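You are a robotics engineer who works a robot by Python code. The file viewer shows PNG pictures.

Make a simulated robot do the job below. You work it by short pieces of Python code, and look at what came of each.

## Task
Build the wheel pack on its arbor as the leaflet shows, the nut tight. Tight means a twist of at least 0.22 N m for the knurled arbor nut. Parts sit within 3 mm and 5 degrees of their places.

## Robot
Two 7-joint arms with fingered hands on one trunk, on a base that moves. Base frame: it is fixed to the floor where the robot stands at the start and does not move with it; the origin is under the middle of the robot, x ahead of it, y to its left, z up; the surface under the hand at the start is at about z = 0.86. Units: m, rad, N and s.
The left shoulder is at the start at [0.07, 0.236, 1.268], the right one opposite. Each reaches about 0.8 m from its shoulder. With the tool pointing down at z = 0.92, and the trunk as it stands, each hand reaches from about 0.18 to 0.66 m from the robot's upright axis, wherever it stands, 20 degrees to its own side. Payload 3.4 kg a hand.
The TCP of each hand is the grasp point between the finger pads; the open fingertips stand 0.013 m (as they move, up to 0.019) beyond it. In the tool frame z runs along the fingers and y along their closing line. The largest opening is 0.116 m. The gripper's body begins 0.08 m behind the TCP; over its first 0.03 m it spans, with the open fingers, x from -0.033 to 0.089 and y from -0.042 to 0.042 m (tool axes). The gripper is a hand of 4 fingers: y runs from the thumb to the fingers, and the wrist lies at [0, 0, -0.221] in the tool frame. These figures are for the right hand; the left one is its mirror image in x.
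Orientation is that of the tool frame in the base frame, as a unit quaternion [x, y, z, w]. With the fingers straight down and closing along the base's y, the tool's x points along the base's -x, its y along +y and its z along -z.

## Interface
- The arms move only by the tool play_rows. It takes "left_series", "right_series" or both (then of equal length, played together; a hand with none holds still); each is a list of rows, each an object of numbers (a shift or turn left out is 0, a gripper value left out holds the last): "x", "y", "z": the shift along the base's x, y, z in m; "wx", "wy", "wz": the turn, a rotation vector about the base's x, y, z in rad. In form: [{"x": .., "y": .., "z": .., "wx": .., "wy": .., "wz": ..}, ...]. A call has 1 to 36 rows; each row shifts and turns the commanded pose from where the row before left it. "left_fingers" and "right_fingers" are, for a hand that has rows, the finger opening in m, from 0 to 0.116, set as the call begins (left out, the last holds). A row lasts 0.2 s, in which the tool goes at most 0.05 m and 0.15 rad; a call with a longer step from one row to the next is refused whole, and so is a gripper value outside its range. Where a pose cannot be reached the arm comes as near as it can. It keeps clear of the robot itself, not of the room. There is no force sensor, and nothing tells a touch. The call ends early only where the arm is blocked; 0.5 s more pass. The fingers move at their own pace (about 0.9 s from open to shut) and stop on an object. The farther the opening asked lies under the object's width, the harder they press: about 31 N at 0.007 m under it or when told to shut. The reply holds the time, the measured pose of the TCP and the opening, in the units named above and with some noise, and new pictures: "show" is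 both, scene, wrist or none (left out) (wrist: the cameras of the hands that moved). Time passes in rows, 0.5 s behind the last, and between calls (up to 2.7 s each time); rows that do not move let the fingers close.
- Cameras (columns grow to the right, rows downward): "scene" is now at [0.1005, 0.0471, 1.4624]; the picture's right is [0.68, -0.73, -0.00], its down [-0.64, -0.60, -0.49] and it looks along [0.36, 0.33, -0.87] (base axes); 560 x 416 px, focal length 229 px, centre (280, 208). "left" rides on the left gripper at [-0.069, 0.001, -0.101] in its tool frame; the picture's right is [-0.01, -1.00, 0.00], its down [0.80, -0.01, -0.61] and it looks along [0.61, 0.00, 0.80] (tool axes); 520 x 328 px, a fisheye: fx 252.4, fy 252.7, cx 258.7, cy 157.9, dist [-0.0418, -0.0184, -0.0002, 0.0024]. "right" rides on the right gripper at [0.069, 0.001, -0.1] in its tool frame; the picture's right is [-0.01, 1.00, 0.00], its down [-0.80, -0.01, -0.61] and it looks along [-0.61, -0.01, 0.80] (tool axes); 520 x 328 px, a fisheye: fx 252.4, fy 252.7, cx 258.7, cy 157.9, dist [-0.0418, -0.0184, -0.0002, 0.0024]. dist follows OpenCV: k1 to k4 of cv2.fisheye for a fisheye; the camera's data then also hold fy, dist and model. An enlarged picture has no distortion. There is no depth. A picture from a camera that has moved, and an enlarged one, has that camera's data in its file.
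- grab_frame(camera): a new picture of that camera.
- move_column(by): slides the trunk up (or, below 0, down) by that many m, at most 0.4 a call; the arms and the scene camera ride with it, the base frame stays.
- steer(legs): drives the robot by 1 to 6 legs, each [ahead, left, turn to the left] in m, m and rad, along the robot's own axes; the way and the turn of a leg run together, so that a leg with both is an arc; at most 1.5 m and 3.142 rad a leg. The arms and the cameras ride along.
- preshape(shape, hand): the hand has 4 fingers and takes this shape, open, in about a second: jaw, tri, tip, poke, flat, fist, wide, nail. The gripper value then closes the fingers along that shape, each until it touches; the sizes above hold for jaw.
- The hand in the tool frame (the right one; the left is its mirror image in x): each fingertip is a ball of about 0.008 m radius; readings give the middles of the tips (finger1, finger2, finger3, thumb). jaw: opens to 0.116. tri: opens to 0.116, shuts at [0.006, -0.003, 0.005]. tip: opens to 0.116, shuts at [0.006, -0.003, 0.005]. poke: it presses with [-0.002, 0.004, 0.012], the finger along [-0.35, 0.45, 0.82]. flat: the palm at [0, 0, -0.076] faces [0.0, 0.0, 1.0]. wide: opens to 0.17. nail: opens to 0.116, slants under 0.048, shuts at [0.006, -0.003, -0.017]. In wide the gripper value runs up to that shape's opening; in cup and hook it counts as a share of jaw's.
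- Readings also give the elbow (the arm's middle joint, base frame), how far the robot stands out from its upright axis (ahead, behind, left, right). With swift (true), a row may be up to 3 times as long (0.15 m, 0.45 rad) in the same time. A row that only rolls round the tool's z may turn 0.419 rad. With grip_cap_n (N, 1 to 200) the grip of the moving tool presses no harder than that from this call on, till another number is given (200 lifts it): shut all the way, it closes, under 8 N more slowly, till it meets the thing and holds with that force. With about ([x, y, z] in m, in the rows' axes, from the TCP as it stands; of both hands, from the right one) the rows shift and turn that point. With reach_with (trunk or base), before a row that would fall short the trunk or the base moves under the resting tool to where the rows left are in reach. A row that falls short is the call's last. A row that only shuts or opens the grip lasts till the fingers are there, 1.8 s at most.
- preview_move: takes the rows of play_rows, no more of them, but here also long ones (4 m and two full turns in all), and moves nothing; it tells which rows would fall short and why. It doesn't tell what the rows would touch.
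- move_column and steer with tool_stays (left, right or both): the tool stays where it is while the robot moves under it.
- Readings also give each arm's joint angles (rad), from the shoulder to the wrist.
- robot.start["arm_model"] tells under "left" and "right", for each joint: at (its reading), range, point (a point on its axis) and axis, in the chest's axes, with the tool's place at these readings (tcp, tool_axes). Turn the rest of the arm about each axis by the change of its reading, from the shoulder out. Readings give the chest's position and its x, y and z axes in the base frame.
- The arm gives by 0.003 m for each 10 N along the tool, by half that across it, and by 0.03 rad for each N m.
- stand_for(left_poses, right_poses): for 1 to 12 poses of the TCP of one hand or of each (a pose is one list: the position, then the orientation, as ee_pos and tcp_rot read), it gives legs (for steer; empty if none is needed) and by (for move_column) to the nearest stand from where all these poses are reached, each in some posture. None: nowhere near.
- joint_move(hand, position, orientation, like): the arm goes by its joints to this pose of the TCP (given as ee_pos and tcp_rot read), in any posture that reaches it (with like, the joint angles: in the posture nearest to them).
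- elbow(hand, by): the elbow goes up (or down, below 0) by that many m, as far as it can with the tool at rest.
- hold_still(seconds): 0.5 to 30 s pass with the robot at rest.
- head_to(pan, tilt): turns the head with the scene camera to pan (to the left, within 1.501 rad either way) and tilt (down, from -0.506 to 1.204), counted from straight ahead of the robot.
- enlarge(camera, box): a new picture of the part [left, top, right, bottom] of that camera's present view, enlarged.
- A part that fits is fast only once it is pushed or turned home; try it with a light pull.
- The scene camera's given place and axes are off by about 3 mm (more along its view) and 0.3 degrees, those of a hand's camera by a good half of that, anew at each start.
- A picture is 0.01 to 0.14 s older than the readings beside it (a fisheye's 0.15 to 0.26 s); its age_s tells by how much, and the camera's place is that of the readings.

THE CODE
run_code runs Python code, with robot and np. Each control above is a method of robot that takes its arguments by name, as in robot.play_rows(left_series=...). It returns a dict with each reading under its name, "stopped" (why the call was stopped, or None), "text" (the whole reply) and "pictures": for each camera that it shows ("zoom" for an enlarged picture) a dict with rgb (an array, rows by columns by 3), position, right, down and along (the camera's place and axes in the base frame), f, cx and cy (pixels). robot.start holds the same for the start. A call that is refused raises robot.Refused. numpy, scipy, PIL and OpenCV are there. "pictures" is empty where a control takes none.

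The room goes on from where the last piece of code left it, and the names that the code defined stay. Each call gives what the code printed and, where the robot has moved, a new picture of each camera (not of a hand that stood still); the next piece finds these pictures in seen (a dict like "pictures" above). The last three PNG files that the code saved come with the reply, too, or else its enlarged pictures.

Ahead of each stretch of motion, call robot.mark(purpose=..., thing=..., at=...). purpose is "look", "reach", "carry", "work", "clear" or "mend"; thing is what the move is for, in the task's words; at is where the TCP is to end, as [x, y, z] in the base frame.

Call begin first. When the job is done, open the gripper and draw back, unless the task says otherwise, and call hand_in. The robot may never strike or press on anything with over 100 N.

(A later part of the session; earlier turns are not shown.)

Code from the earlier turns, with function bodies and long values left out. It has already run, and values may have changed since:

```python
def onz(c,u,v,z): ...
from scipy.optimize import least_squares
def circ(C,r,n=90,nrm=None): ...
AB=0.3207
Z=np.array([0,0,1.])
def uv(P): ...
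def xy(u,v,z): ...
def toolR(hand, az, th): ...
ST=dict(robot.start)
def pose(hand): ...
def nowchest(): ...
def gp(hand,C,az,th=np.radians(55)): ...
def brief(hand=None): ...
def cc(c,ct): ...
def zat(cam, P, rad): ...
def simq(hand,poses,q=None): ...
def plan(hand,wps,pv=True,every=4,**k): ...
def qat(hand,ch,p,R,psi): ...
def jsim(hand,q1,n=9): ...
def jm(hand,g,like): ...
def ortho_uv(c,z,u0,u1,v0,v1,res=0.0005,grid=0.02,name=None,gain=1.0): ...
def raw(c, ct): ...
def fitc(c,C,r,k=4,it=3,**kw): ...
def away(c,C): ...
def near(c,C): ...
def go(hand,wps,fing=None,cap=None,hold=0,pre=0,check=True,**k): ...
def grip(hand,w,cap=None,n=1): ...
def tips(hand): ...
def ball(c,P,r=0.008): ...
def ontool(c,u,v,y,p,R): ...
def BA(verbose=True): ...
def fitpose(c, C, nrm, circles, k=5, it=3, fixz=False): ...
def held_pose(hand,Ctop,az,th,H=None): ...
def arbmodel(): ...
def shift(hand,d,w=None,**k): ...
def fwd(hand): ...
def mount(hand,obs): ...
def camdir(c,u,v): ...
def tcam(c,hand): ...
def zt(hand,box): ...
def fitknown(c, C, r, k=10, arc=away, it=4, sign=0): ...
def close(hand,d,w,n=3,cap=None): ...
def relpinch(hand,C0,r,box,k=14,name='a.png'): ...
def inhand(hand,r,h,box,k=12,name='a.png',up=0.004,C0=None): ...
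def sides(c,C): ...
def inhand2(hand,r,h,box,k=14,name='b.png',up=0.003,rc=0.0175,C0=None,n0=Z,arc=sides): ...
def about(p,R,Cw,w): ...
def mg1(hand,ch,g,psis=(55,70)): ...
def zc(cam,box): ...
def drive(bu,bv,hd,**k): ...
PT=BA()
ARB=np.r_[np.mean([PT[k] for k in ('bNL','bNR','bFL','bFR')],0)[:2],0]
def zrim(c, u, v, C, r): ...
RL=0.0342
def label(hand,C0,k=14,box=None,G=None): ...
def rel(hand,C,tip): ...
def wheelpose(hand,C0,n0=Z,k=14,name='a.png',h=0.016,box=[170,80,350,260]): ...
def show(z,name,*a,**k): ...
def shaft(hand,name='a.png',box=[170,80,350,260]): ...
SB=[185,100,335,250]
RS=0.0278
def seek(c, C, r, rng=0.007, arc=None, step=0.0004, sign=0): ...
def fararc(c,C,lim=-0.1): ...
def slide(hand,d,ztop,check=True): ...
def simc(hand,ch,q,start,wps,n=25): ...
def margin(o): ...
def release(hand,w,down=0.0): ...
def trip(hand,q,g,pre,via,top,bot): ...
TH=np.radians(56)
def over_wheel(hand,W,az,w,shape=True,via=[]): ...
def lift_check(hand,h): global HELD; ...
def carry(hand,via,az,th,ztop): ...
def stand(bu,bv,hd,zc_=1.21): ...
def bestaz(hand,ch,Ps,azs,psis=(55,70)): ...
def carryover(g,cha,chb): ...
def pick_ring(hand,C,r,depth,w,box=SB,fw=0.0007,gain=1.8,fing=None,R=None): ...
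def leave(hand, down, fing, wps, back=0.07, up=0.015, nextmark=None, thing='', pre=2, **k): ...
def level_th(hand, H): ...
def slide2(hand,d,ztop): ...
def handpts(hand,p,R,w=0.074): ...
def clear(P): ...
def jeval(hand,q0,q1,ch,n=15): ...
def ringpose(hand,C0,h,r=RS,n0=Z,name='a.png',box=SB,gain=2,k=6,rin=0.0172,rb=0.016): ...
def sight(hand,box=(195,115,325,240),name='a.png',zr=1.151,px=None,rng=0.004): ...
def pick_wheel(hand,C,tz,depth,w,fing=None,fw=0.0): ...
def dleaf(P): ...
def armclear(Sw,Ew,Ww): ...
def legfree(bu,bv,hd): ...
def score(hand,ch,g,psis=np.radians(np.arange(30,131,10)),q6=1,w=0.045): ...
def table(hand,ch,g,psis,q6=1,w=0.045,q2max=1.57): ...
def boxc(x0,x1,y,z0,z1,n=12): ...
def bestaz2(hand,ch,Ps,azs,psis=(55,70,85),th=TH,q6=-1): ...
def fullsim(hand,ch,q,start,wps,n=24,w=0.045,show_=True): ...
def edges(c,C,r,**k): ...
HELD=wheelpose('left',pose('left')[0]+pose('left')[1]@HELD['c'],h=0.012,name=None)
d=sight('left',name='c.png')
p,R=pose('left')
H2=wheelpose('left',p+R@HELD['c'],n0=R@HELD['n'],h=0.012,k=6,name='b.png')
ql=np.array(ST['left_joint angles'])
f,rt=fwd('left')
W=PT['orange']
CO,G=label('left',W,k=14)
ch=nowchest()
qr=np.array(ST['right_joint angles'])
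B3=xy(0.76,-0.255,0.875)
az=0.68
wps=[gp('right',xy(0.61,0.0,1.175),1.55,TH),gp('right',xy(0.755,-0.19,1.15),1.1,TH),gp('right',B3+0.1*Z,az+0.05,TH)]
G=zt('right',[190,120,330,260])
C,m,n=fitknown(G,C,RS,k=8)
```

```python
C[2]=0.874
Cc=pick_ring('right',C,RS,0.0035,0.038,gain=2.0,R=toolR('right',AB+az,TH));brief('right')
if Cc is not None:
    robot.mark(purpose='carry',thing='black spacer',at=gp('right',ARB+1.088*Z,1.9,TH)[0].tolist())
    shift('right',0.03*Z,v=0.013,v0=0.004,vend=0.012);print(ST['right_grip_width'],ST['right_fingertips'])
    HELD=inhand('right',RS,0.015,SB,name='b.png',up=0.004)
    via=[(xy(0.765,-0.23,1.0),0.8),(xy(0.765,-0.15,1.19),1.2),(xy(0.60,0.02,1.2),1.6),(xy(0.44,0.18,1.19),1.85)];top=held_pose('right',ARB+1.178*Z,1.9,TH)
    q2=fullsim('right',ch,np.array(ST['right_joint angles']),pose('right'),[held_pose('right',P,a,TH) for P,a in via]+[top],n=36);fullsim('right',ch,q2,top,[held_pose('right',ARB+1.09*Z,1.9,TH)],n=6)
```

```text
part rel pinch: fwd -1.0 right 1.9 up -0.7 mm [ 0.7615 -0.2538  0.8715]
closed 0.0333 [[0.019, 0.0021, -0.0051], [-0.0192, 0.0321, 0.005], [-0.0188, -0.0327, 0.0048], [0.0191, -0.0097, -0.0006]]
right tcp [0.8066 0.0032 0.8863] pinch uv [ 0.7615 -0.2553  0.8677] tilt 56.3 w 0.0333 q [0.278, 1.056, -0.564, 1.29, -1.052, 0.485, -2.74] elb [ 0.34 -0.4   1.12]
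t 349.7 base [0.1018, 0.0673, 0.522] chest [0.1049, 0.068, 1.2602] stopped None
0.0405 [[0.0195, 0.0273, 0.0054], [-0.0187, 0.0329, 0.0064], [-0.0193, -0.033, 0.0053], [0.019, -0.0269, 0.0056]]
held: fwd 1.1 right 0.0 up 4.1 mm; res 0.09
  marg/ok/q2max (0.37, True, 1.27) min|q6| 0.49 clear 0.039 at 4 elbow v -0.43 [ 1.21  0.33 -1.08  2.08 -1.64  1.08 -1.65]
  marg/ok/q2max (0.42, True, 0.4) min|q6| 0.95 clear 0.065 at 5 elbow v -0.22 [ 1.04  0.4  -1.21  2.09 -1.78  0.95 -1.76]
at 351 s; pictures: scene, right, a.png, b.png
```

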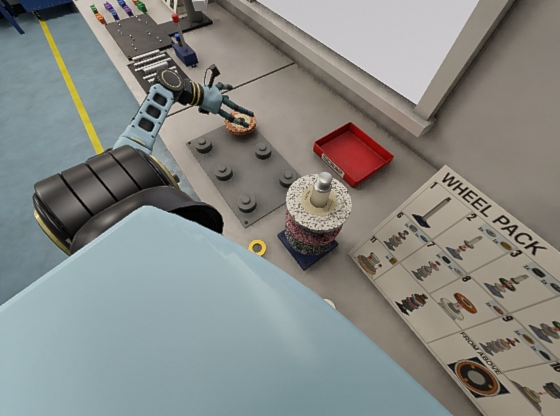

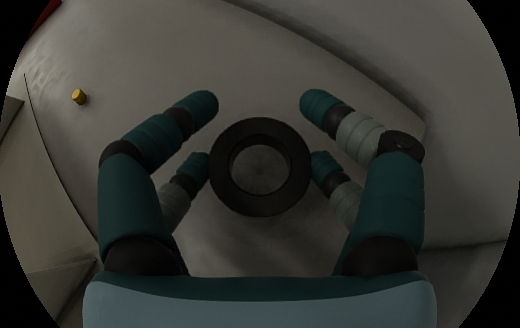

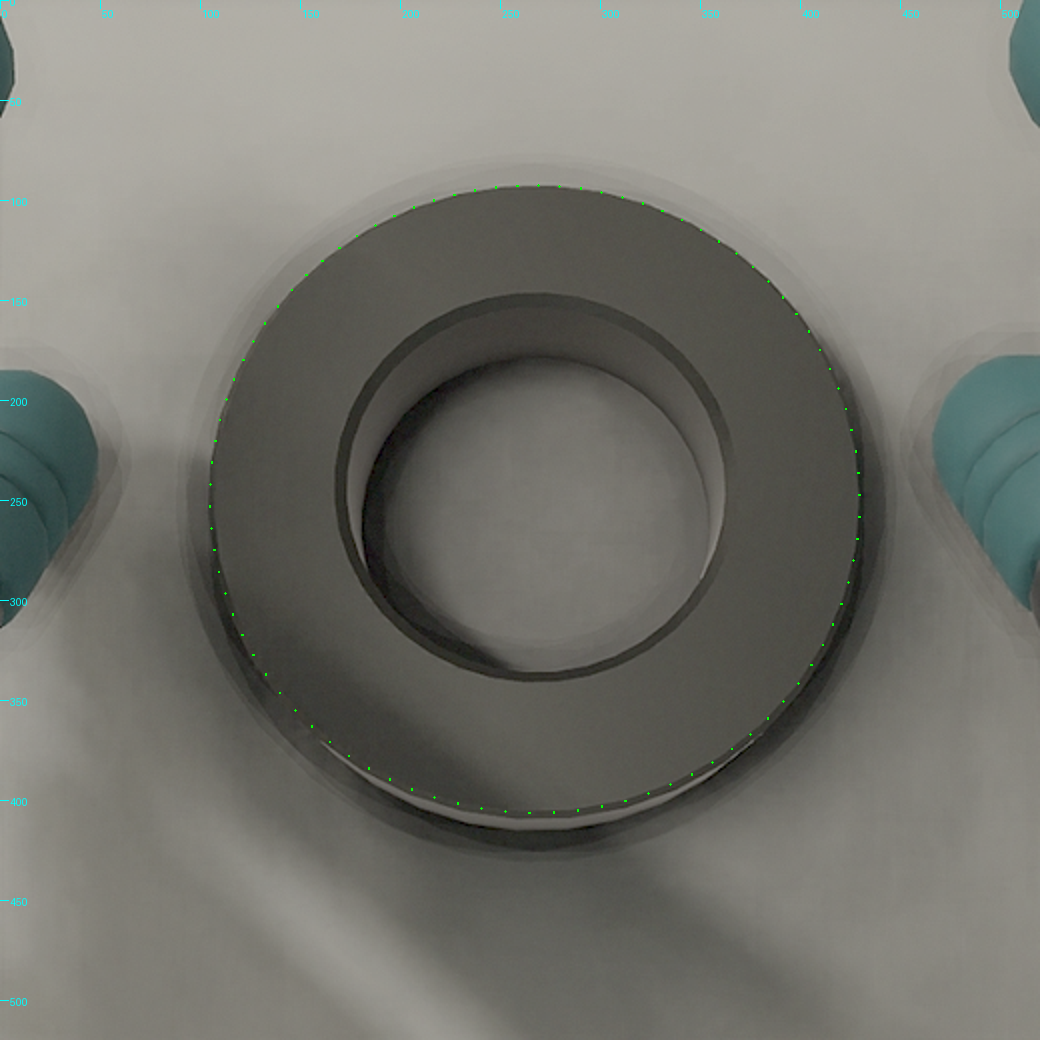

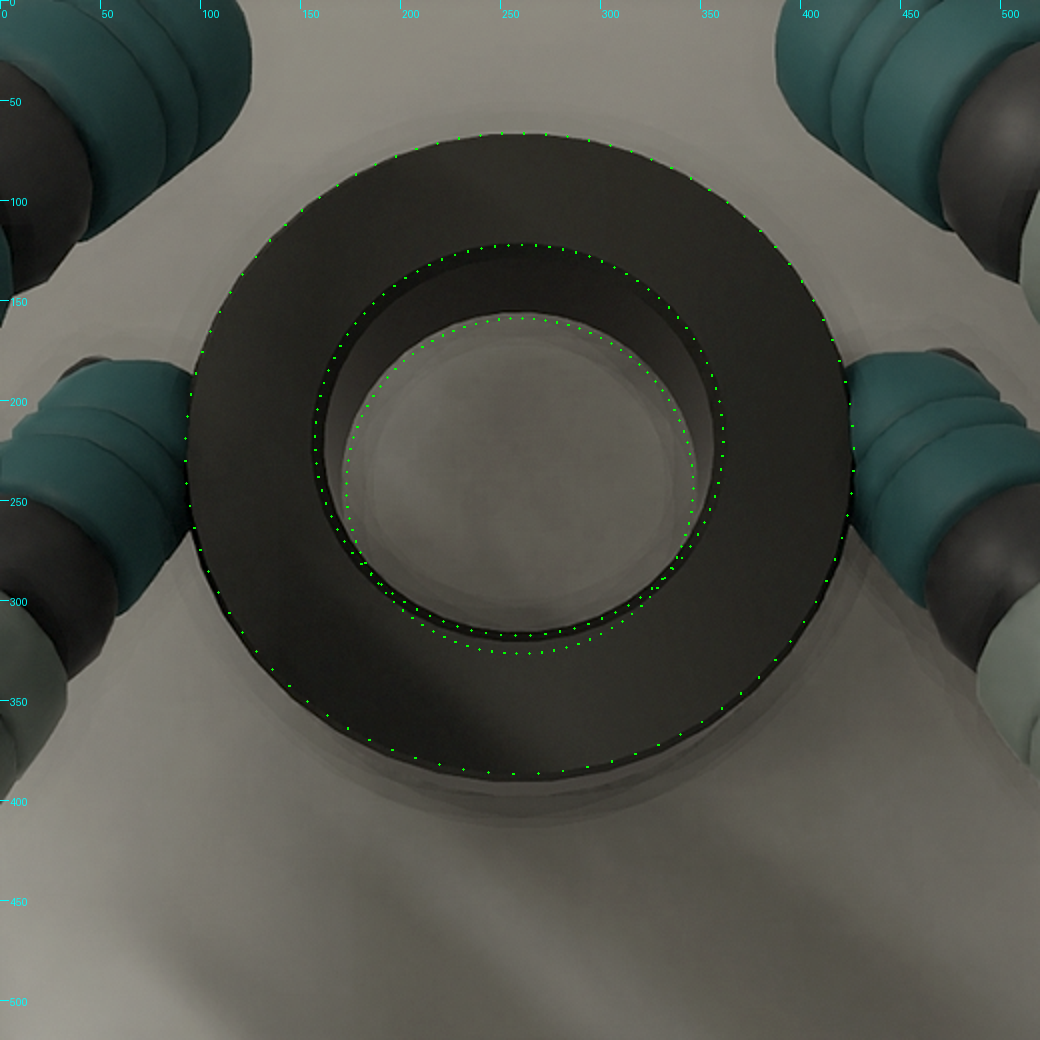

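```python
r=carry('right',via,1.9,TH,1.178)
HELD=inhand('right',RS,0.015,SB,name=None,up=0.004)
d=sight('right',name='c.png');print(d)
if d is not None and np.linalg.norm(d)<0.004:
    r=slide('right',d,1.0905);brief('right')
    G=zt('right',SB);p,R=pose('right');C=p+R@HELD['c'];show(G,'b.png',curves=[circ(C,RS),circ(C,0.017)],gain=1.5)
    G=zat('scene',ARB+1.085*Z,0.06);show(G,'a.png',curves=[circ(ARB+1.0915*Z,RS),circ(ARB+1.0765*Z,RS)],gain=1.3)
```

```text
right tcp [0.2964 0.3559 1.1938] pinch uv [0.3956 0.2381 1.1753] tilt 55.7 w 0.0405 q [1.234, 0.333, -1.082, 2.091, -1.634, 1.073, -1.623] elb [ 0.5  -0.2   1.18]
t 356.7 base [0.1018, 0.0672, 0.522] chest [0.1046, 0.0695, 1.2582] stopped None
held: fwd 1.3 right 0.4 up 3.9 mm; res 0.07
arbor rel bore: fwd -5.7 right -1.3 mm, part top above rim 28.2 mm; r 12.3 res 0.15 n 63 [0.3961 0.2336 1.151 ]
[ 0.00238086 -0.00530233 -0.        ]
at 357 s; pictures: scene, right, c.png
```

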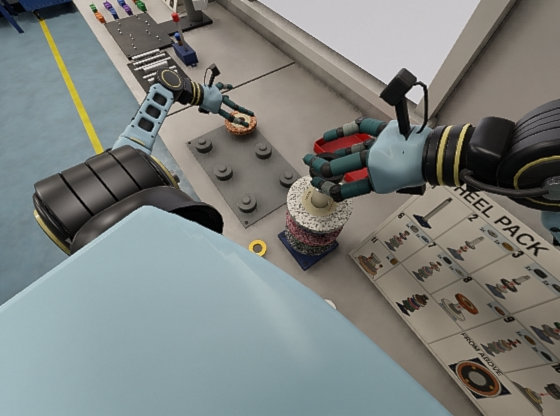

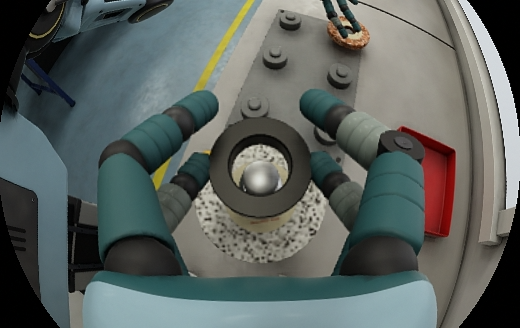

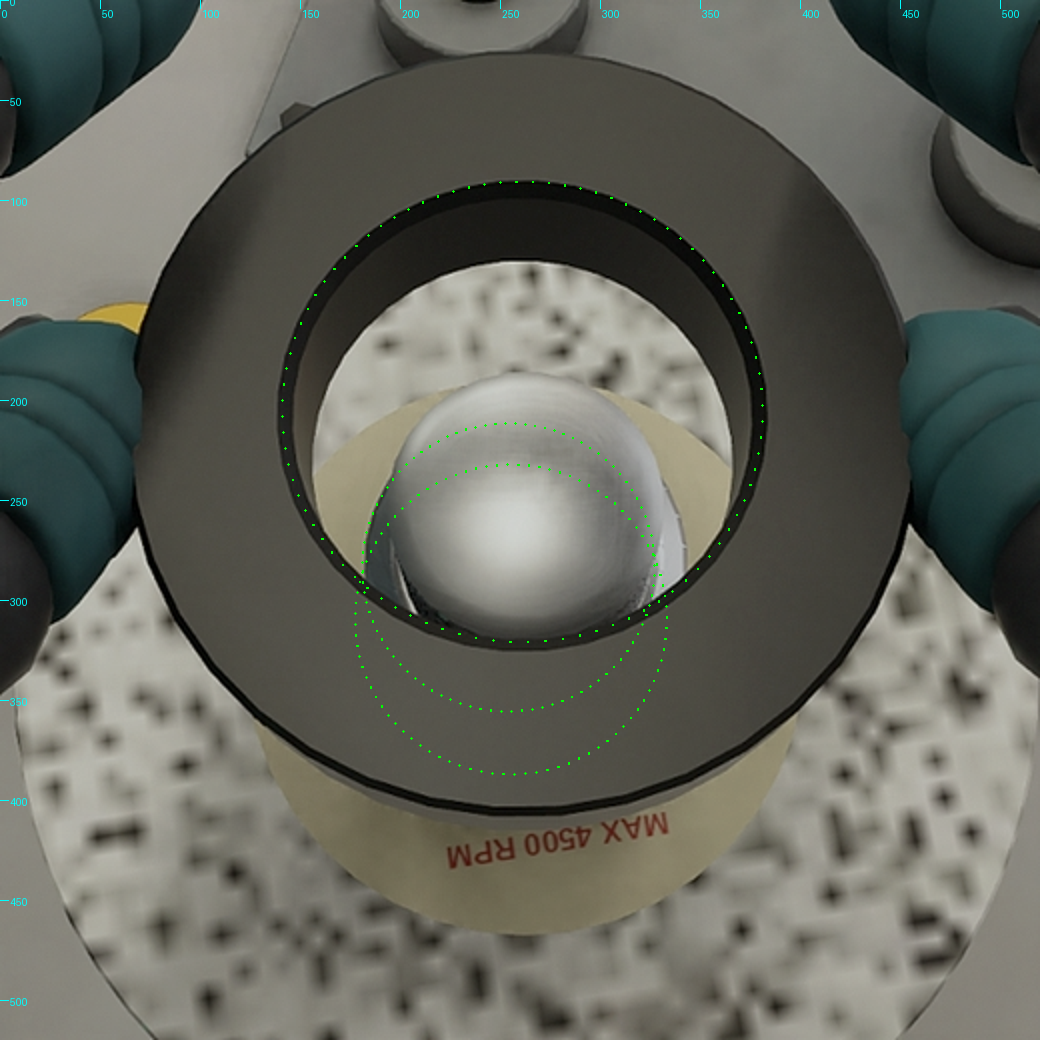

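```python
def sight_px(hand,pts,box=(195,115,325,240),zr=1.151,name='a.png'):
    p,R=pose(hand);G=zt(hand,box);C=p+R@HELD['c'];P=np.array([onz(G,u,v,zr) for u,v in pts])
    s=least_squares(lambda x:np.linalg.norm(P[:,:2]-x,axis=1)-0.012,P[:,:2].mean(0)-0.006*fwd(hand)[0][:2]);A=np.r_[s.x,zr]
    f,rt=fwd(hand);d=A-C;print('arbor rel bore: fwd %.1f right %.1f mm'%(d@f*1e3,d@rt*1e3),np.round(s.fun*1e3,2),uv(A))
    show(G,name,curves=[circ(A,0.012),circ(C,0.017),circ(A-0.024*Z,0.015)],gain=1.2);return d*[1,1,0]
d=sight_px('right',[(263,186),(230,194),(296,194),(205,217),(322,218),(195,240),(332,242)])
```

```text
arbor rel bore: fwd -0.8 right 0.2 mm [ 0.06  0.06  0.03 -0.09 -0.1  -0.12 -0.09] [0.396  0.2388 1.151 ]
at 357 s; pictures: a.png
```

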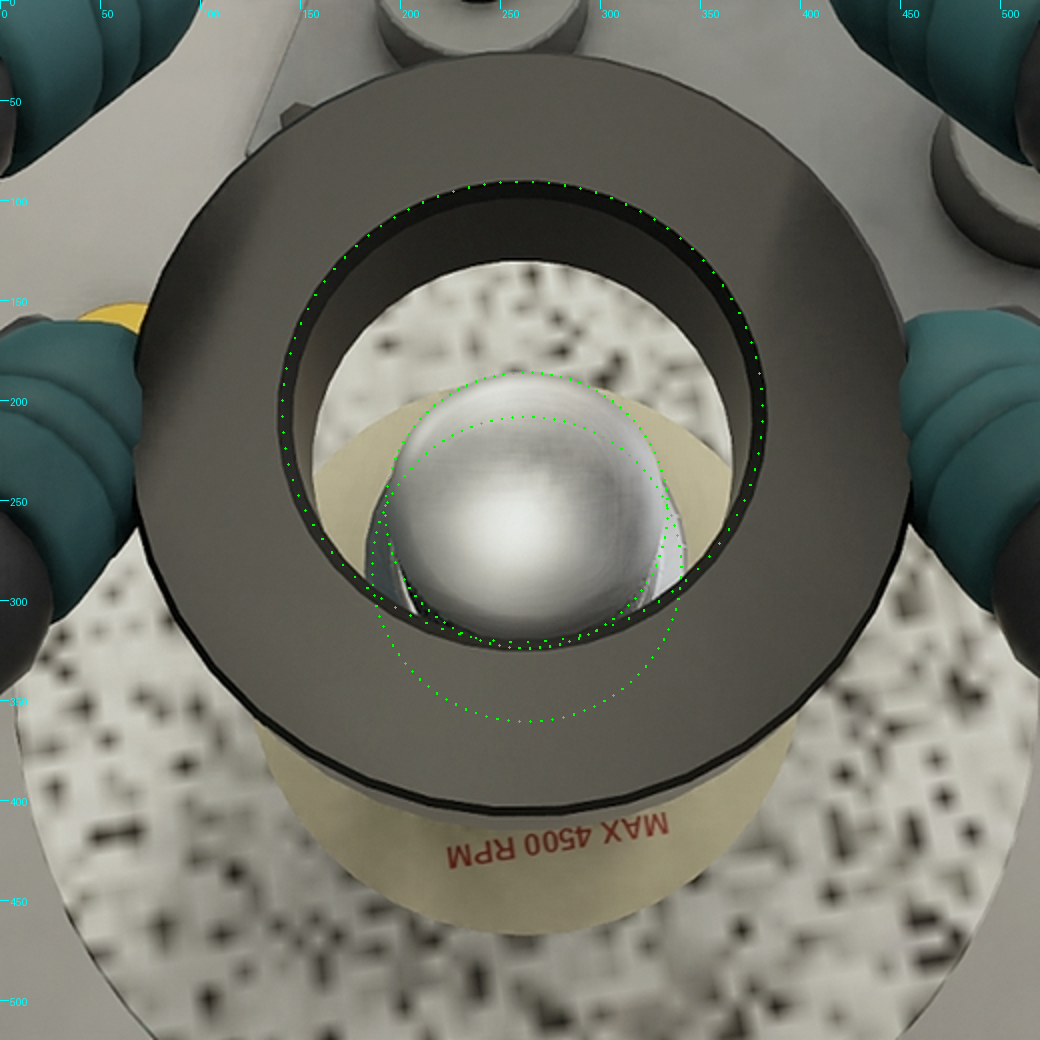

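```python
r=slide('right',d,1.0905);brief('right')
G=zt('right',SB);p,R=pose('right');C=p+R@HELD['c'];show(G,'b.png',curves=[circ(C,RS),circ(C,0.017)],gain=1.5)
G=zat('scene',ARB+1.085*Z,0.06);show(G,'a.png',curves=[circ(ARB+1.0915*Z,RS),circ(ARB+1.0765*Z,RS)],gain=1.3)
```

```text
part top at [0.3987 0.237  1.0918] None
right tcp [0.3002 0.3546 1.1064] pinch uv [0.3988 0.2357 1.0879] tilt 55.8 w 0.0405 q [1.063, 0.405, -1.22, 2.105, -1.77, 0.942, -1.744] elb [ 0.48 -0.22  1.14]
t 359.0 base [0.1018, 0.0673, 0.522] chest [0.1044, 0.0688, 1.2591] stopped None
at 359 s; pictures: scene, right, b.png, a.png
```

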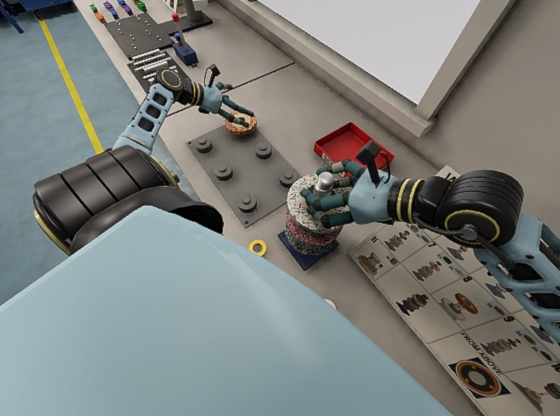

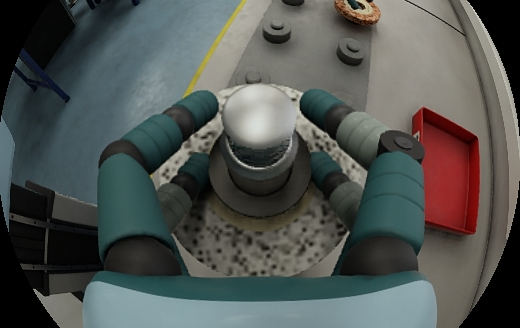

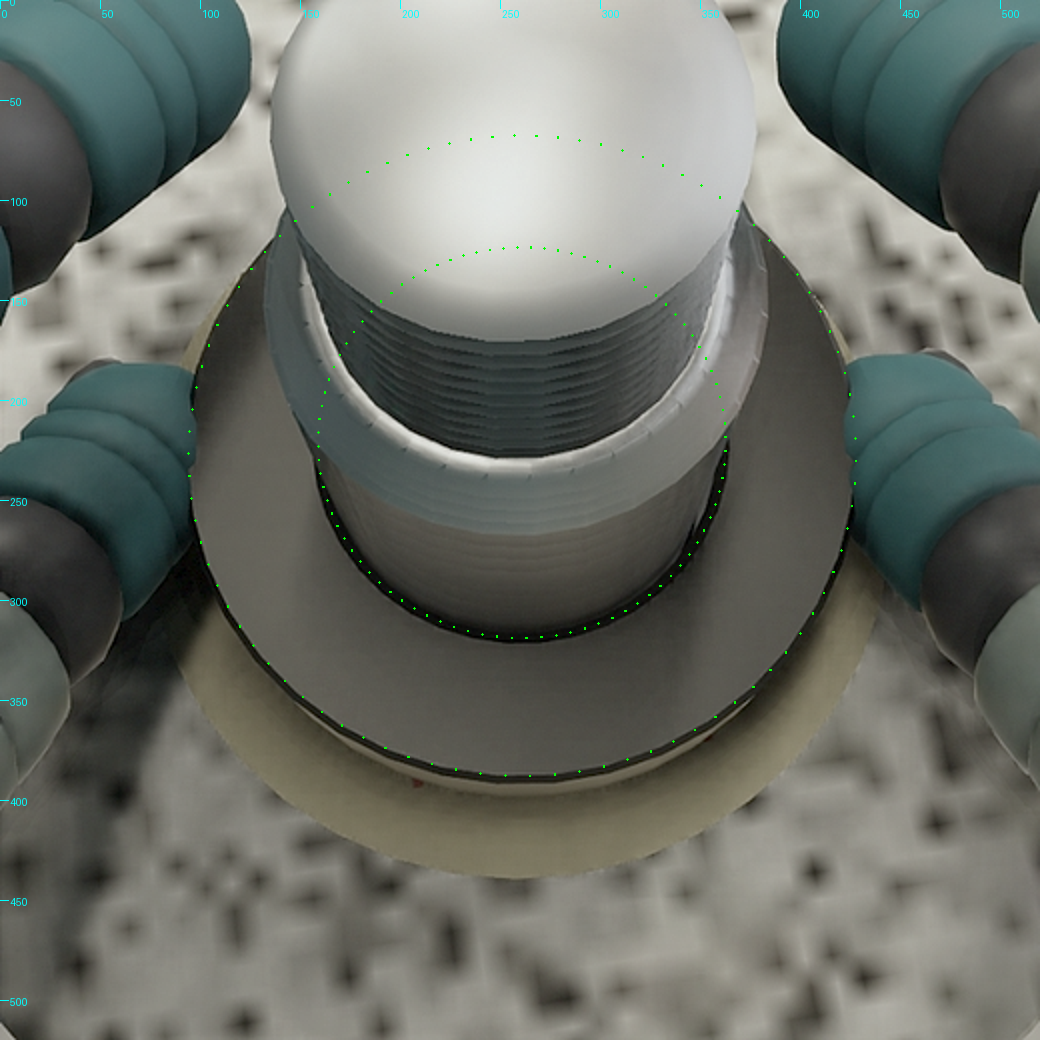

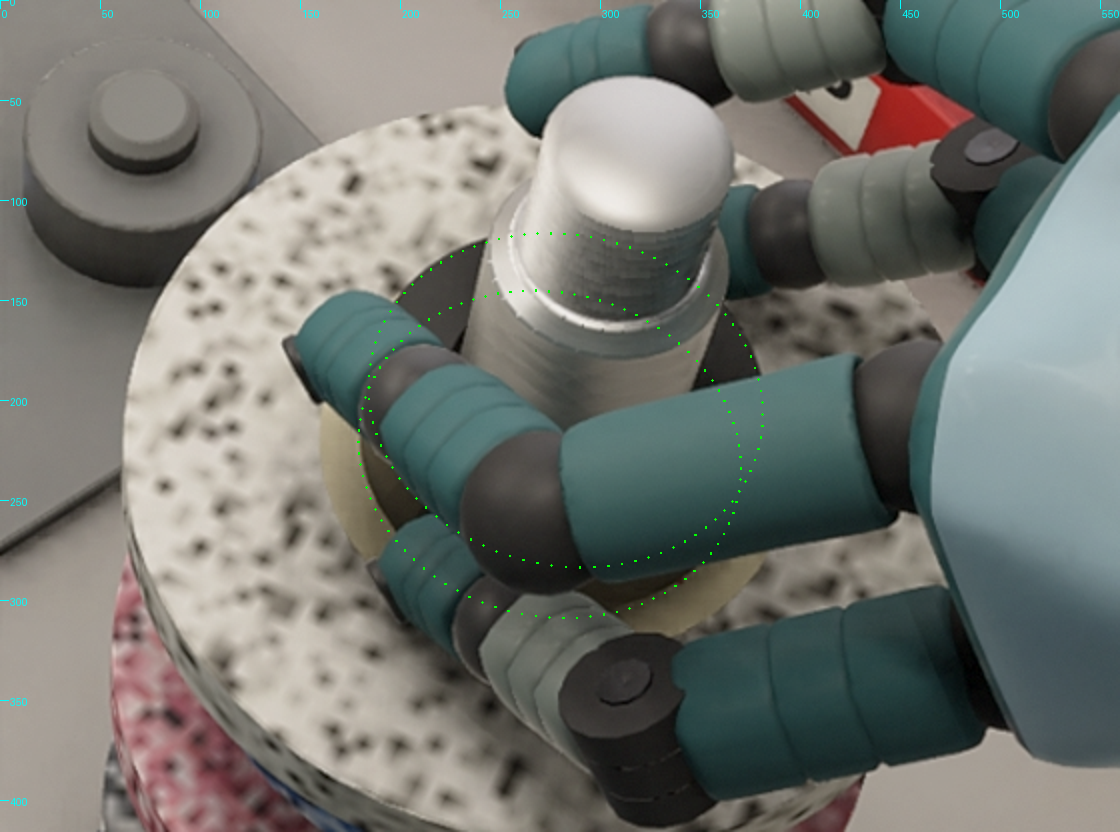

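```python
ch=nowchest();p,R=pose('right');f,rt=fwd('right');gw=gp('right',xy(0.445,0.085,1.13),1.85,TH)
fullsim('right',ch,np.array(ST['right_joint angles']),(p,R),[(p-0.07*f+0.015*Z,R),gw])
leave('right',0.0,0.072,[gw],thing='black spacer')
G=zat('right',ARB+1.085*Z,0.06);show(G,'c.png',curves=[circ(ARB+1.0915*Z,RS),circ(ARB+1.0765*Z,RS)],gain=1.4)
robot.mark(purpose='reach',thing='orange wheel',at=gp('left',CO-0.008*Z,-0.1,TH)[0].tolist())
Cc=pick_wheel('left',CO,0.003,0.008,0.064,fing=0.128)
if Cc is not None:
    HELD=wheelpose('left',Cc,h=0.016,name=None)
    robot.mark(purpose='carry',thing='orange wheel',at=gp('left',ARB+1.1*Z,-1.65,TH)[0].tolist())
    ok=lift_check('left',0.016);print(ok,ST['left_fingertips'])
    HELD=wheelpose('left',pose('left')[0]+pose('left')[1]@HELD['c'],h=0.016);th=level_th('left',HELD);print(np.degrees(th));brief('left')
    via=[(xy(0.46,0.49,1.01),-0.9),(xy(0.43,0.36,1.19),-1.42)];top=held_pose('left',ARB+1.177*Z,-1.65,th)
    q2=fullsim('left',nowchest(),np.array(ST['left_joint angles']),pose('left'),[held_pose('left',P,a,th) for P,a in via]+[top]);fullsim('left',nowchest(),q2,top,[held_pose('left',ARB+1.107*Z,-1.65,th)],n=6)
```

```text
marg/ok/q2max (0.18, True, 0.97) min|q6| 0.94 clear 0.066 at 0 elbow v -0.37 [ 0.97  0.97 -0.9   2.34 -1.3   1.01 -2.04]
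right tcp [0.392  0.225  1.1495] pinch uv [0.4448 0.0837 1.131 ] tilt 56.0 w 0.0716 q [0.962, 0.977, -0.88, 2.351, -1.29, 1.019, -2.04] elb [ 0.42 -0.37  1.18]
t 365.1 base [0.1018, 0.0673, 0.522] chest [0.1044, 0.0681, 1.2581] stopped None
part rel pinch: fwd -2.5 right -0.2 up 8.9 mm [0.4736 0.705  0.9062]
closed 0.058 [[-0.019, 0.0149, 0.002], [0.0196, 0.061, 0.0049], [0.0192, -0.0589, 0.0047], [-0.0186, -0.0242, 0.0032]]
wheel rel tips: fwd -0.2 right 1.2 up 9.5 mm; normal fwd 0.0 right 0.2 deg; rin 17.4 res 0.05 [0.4742 0.7048 0.9056]
wheel rel tips: fwd -1.2 right 1.3 up 9.6 mm; normal fwd 1.3 right -0.4 deg; rin 17.4 res 0.05 [0.471  0.7051 0.927 ]
False [[-0.0191, 0.0403, 0.0054], [0.0188, 0.0586, 0.0013], [0.0194, -0.0578, 0.0022], [-0.0194, -0.0395, 0.0049]]
wheel rel tips: fwd -0.9 right 1.0 up 9.4 mm; normal fwd 1.1 right -0.3 deg; rin 17.4 res 0.05 [0.4712 0.7054 0.9268]
57.16657178583157
left tcp [0.2346 0.8209 0.9342] pinch uv [0.475  0.7056 0.9156] tilt 56.0 w 0.0707 q [-0.098, 0.827, 0.518, 1.171, 1.63, -1.052, 0.391] elb [0.11 0.48 1.08]
t 369.5 base [0.1018, 0.0672, 0.522] chest [0.1045, 0.0686, 1.2581] stopped None
  marg/ok/q2max (0.29, True, 1.16) min|q6| 1.07 clear 0.132 at 1 elbow v 0.48 [ 0.45  1.08 -0.13  2.23  2.25 -1.52  0.71]
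  marg/ok/q2max (0.27, True, 1.09) min|q6| 1.45 clear 0.117 at 5 elbow v 0.52 [ 0.19  1.08 -0.12  2.24  2.13 -1.45  0.53]
at 370 s; pictures: scene, right, left, c.png, a.png
```

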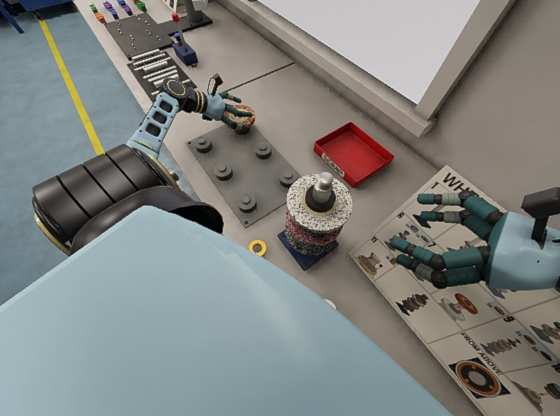

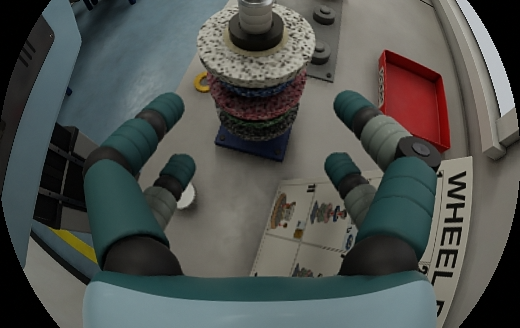

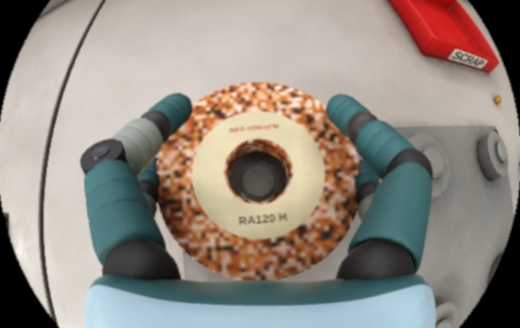

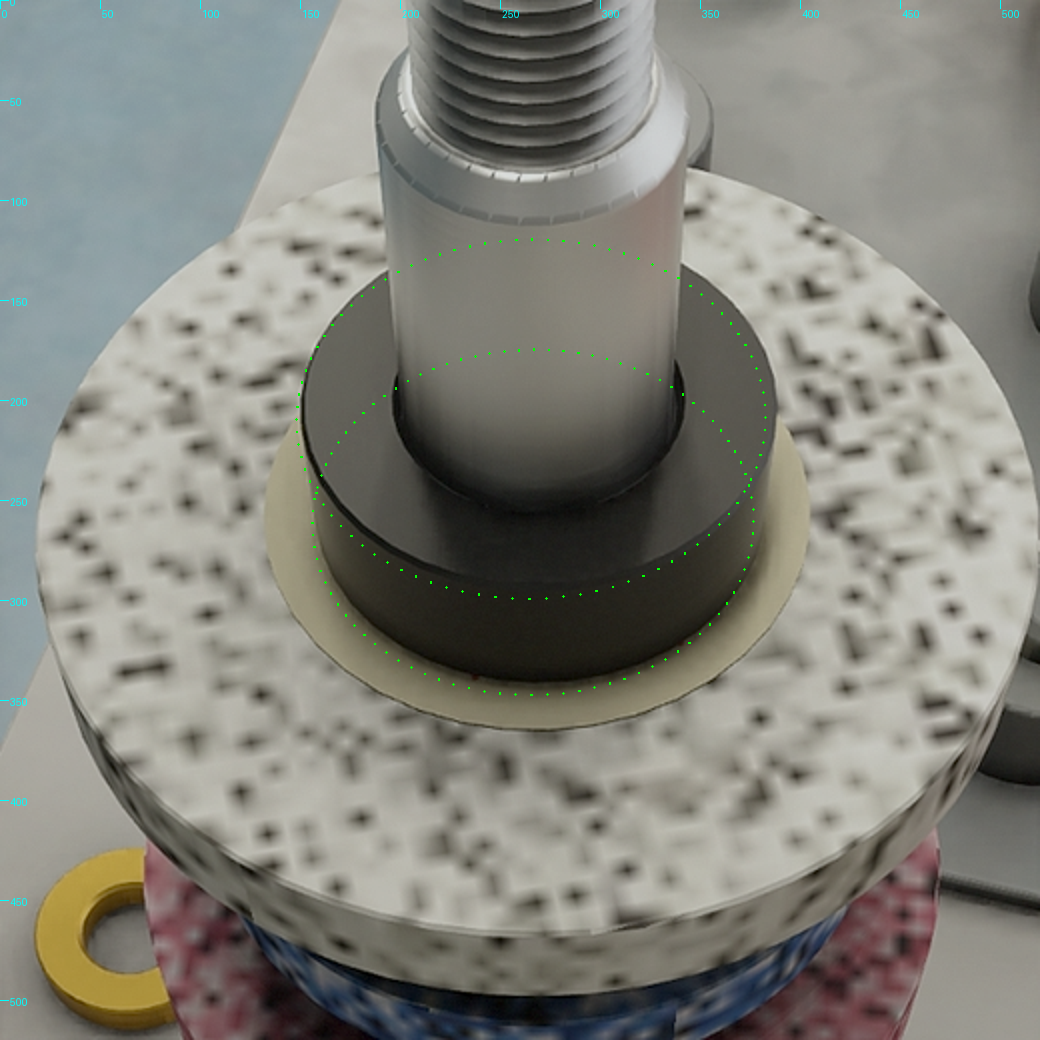

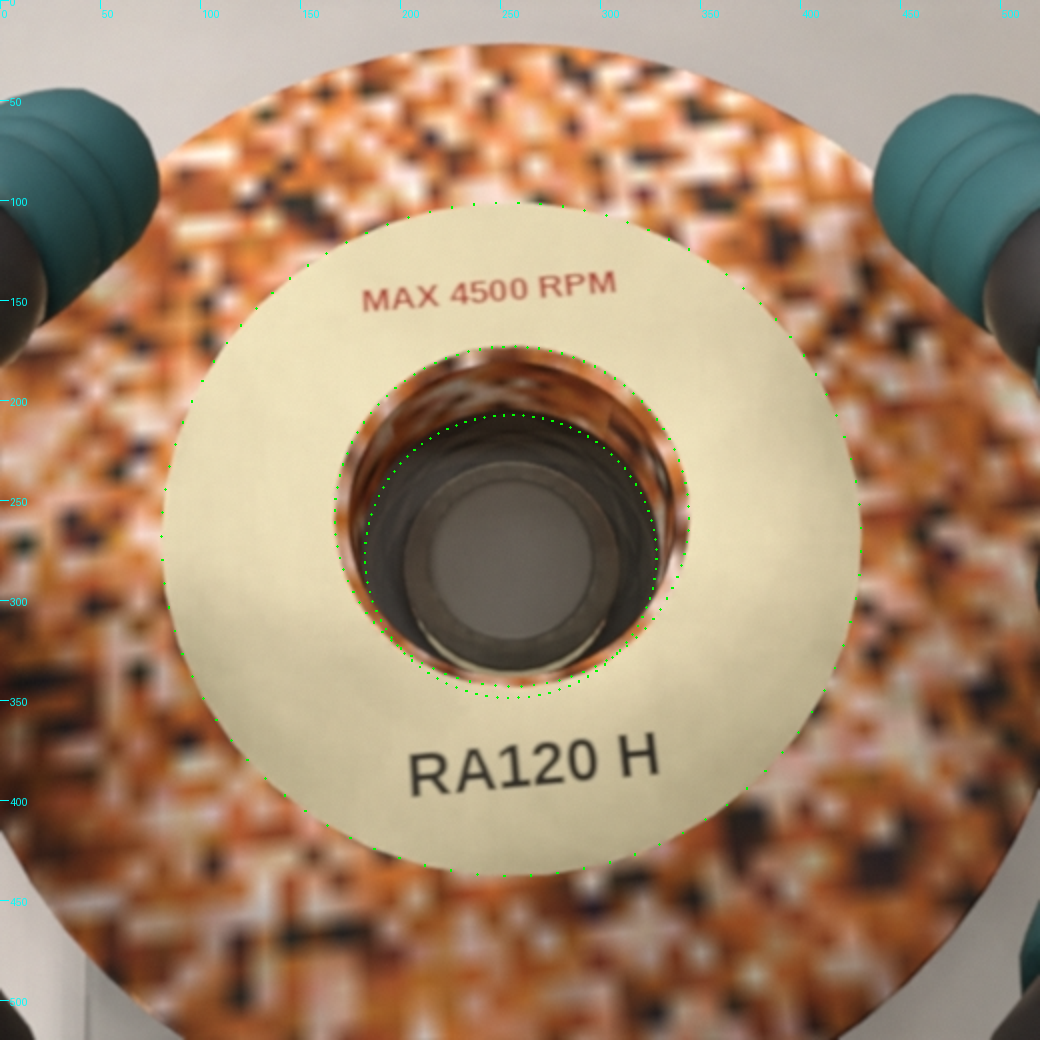

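```python
r=carry('left',via,-1.65,th,1.177)
HELD=wheelpose('left',pose('left')[0]+pose('left')[1]@HELD['c'],h=0.016,name=None)
d=sight('left',name='c.png');print(d)
```

```text
left tcp [0.308  0.3379 1.187 ] pinch uv [0.3992 0.2296 1.1683] tilt 57.2 w 0.0714 q [0.461, 1.089, -0.141, 2.241, 2.262, -1.504, 0.721] elb [0.18 0.53 1.16]
t 376.6 base [0.1018, 0.0673, 0.522] chest [0.1063, 0.0679, 1.2593] stopped None
wheel rel tips: fwd -0.3 right 0.7 up 9.1 mm; normal fwd 1.4 right -0.2 deg; rin 17.4 res 0.05 [0.3992 0.2328 1.1791]
arbor rel bore: fwd -4.0 right 1.2 mm, part top above rim 28.1 mm; r 12.0 res 0.07 n 64 [0.3983 0.2369 1.151 ]
[-0.00214828  0.00359219 -0.        ]
at 377 s; pictures: scene, left, c.png
```

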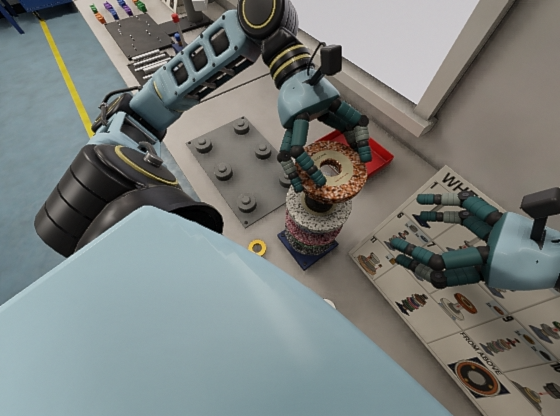

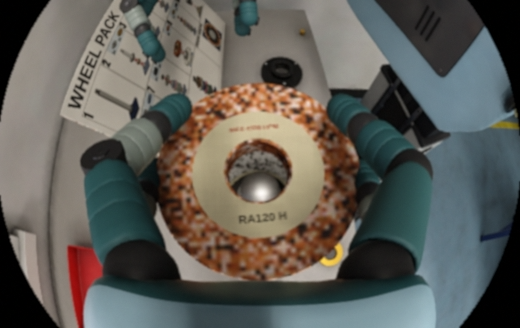

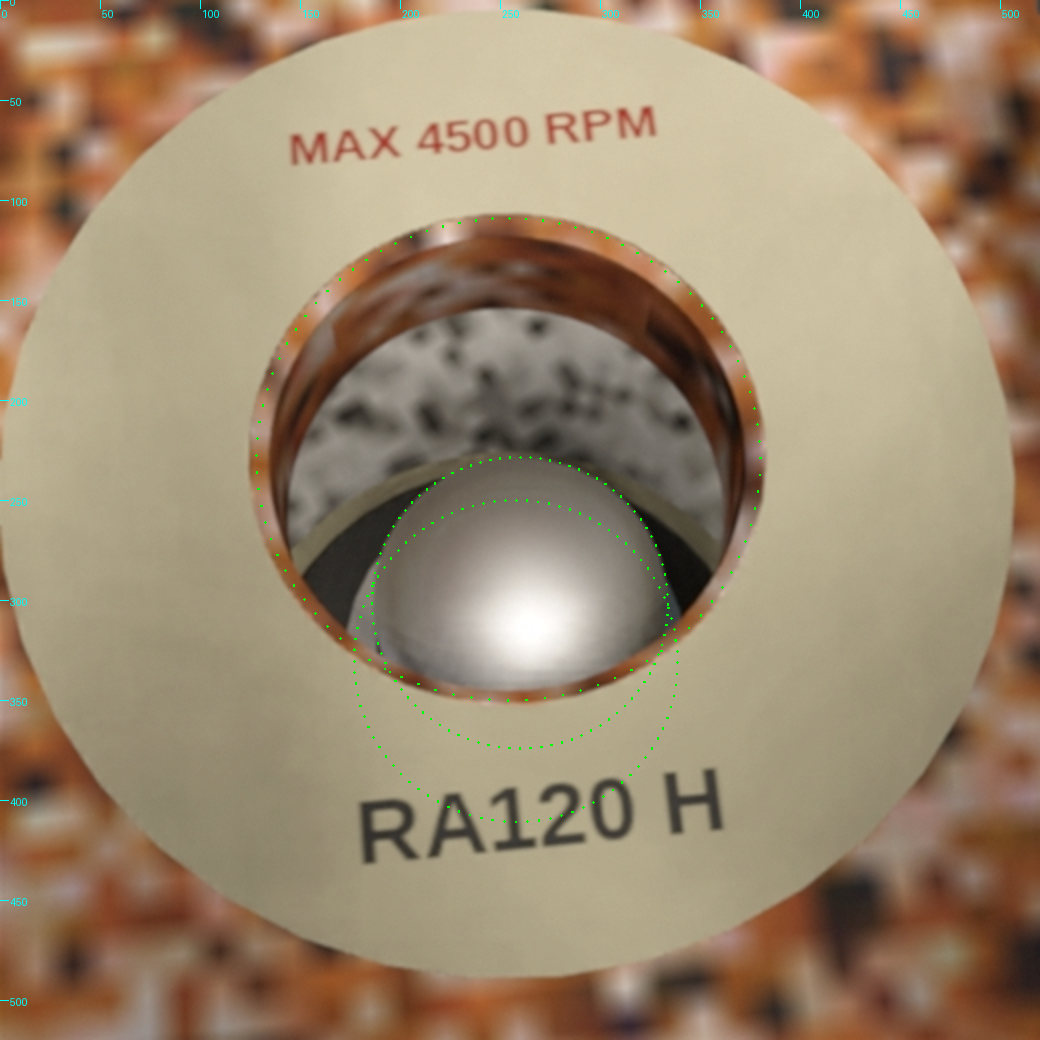

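```python
r=slide('left',d,1.1085);brief('left')
p,R=pose('left');H2=wheelpose('left',p+R@HELD['c'],n0=R@HELD['n'],h=0.016,k=6,name='b.png');print((H2['c']-HELD['c'])*1e3)
G=zat('right',ARB+1.095*Z,0.07);show(G,'a.png',curves=[circ(ARB+1.1085*Z,0.055),circ(ARB+1.0925*Z,0.055)])
```

```text
part top at [0.3984 0.2362 1.1101] None
left tcp [0.3061 0.3409 1.1181] pinch uv [0.3984 0.2331 1.0994] tilt 57.3 w 0.0715 q [0.175, 1.101, -0.094, 2.246, 2.149, -1.445, 0.52] elb [0.15 0.52 1.14]
t 381.7 base [0.1019, 0.0672, 0.522] chest [0.1065, 0.067, 1.2592] stopped None
wheel rel tips: fwd -0.1 right 1.2 up 9.2 mm; normal fwd 0.2 right -0.0 deg; rin 17.3 res 0.06 [0.3979 0.236  1.1103]
[-0.28042431 -0.47016254  0.14334214]
at 383 s; pictures: scene, left, b.png, a.png
```

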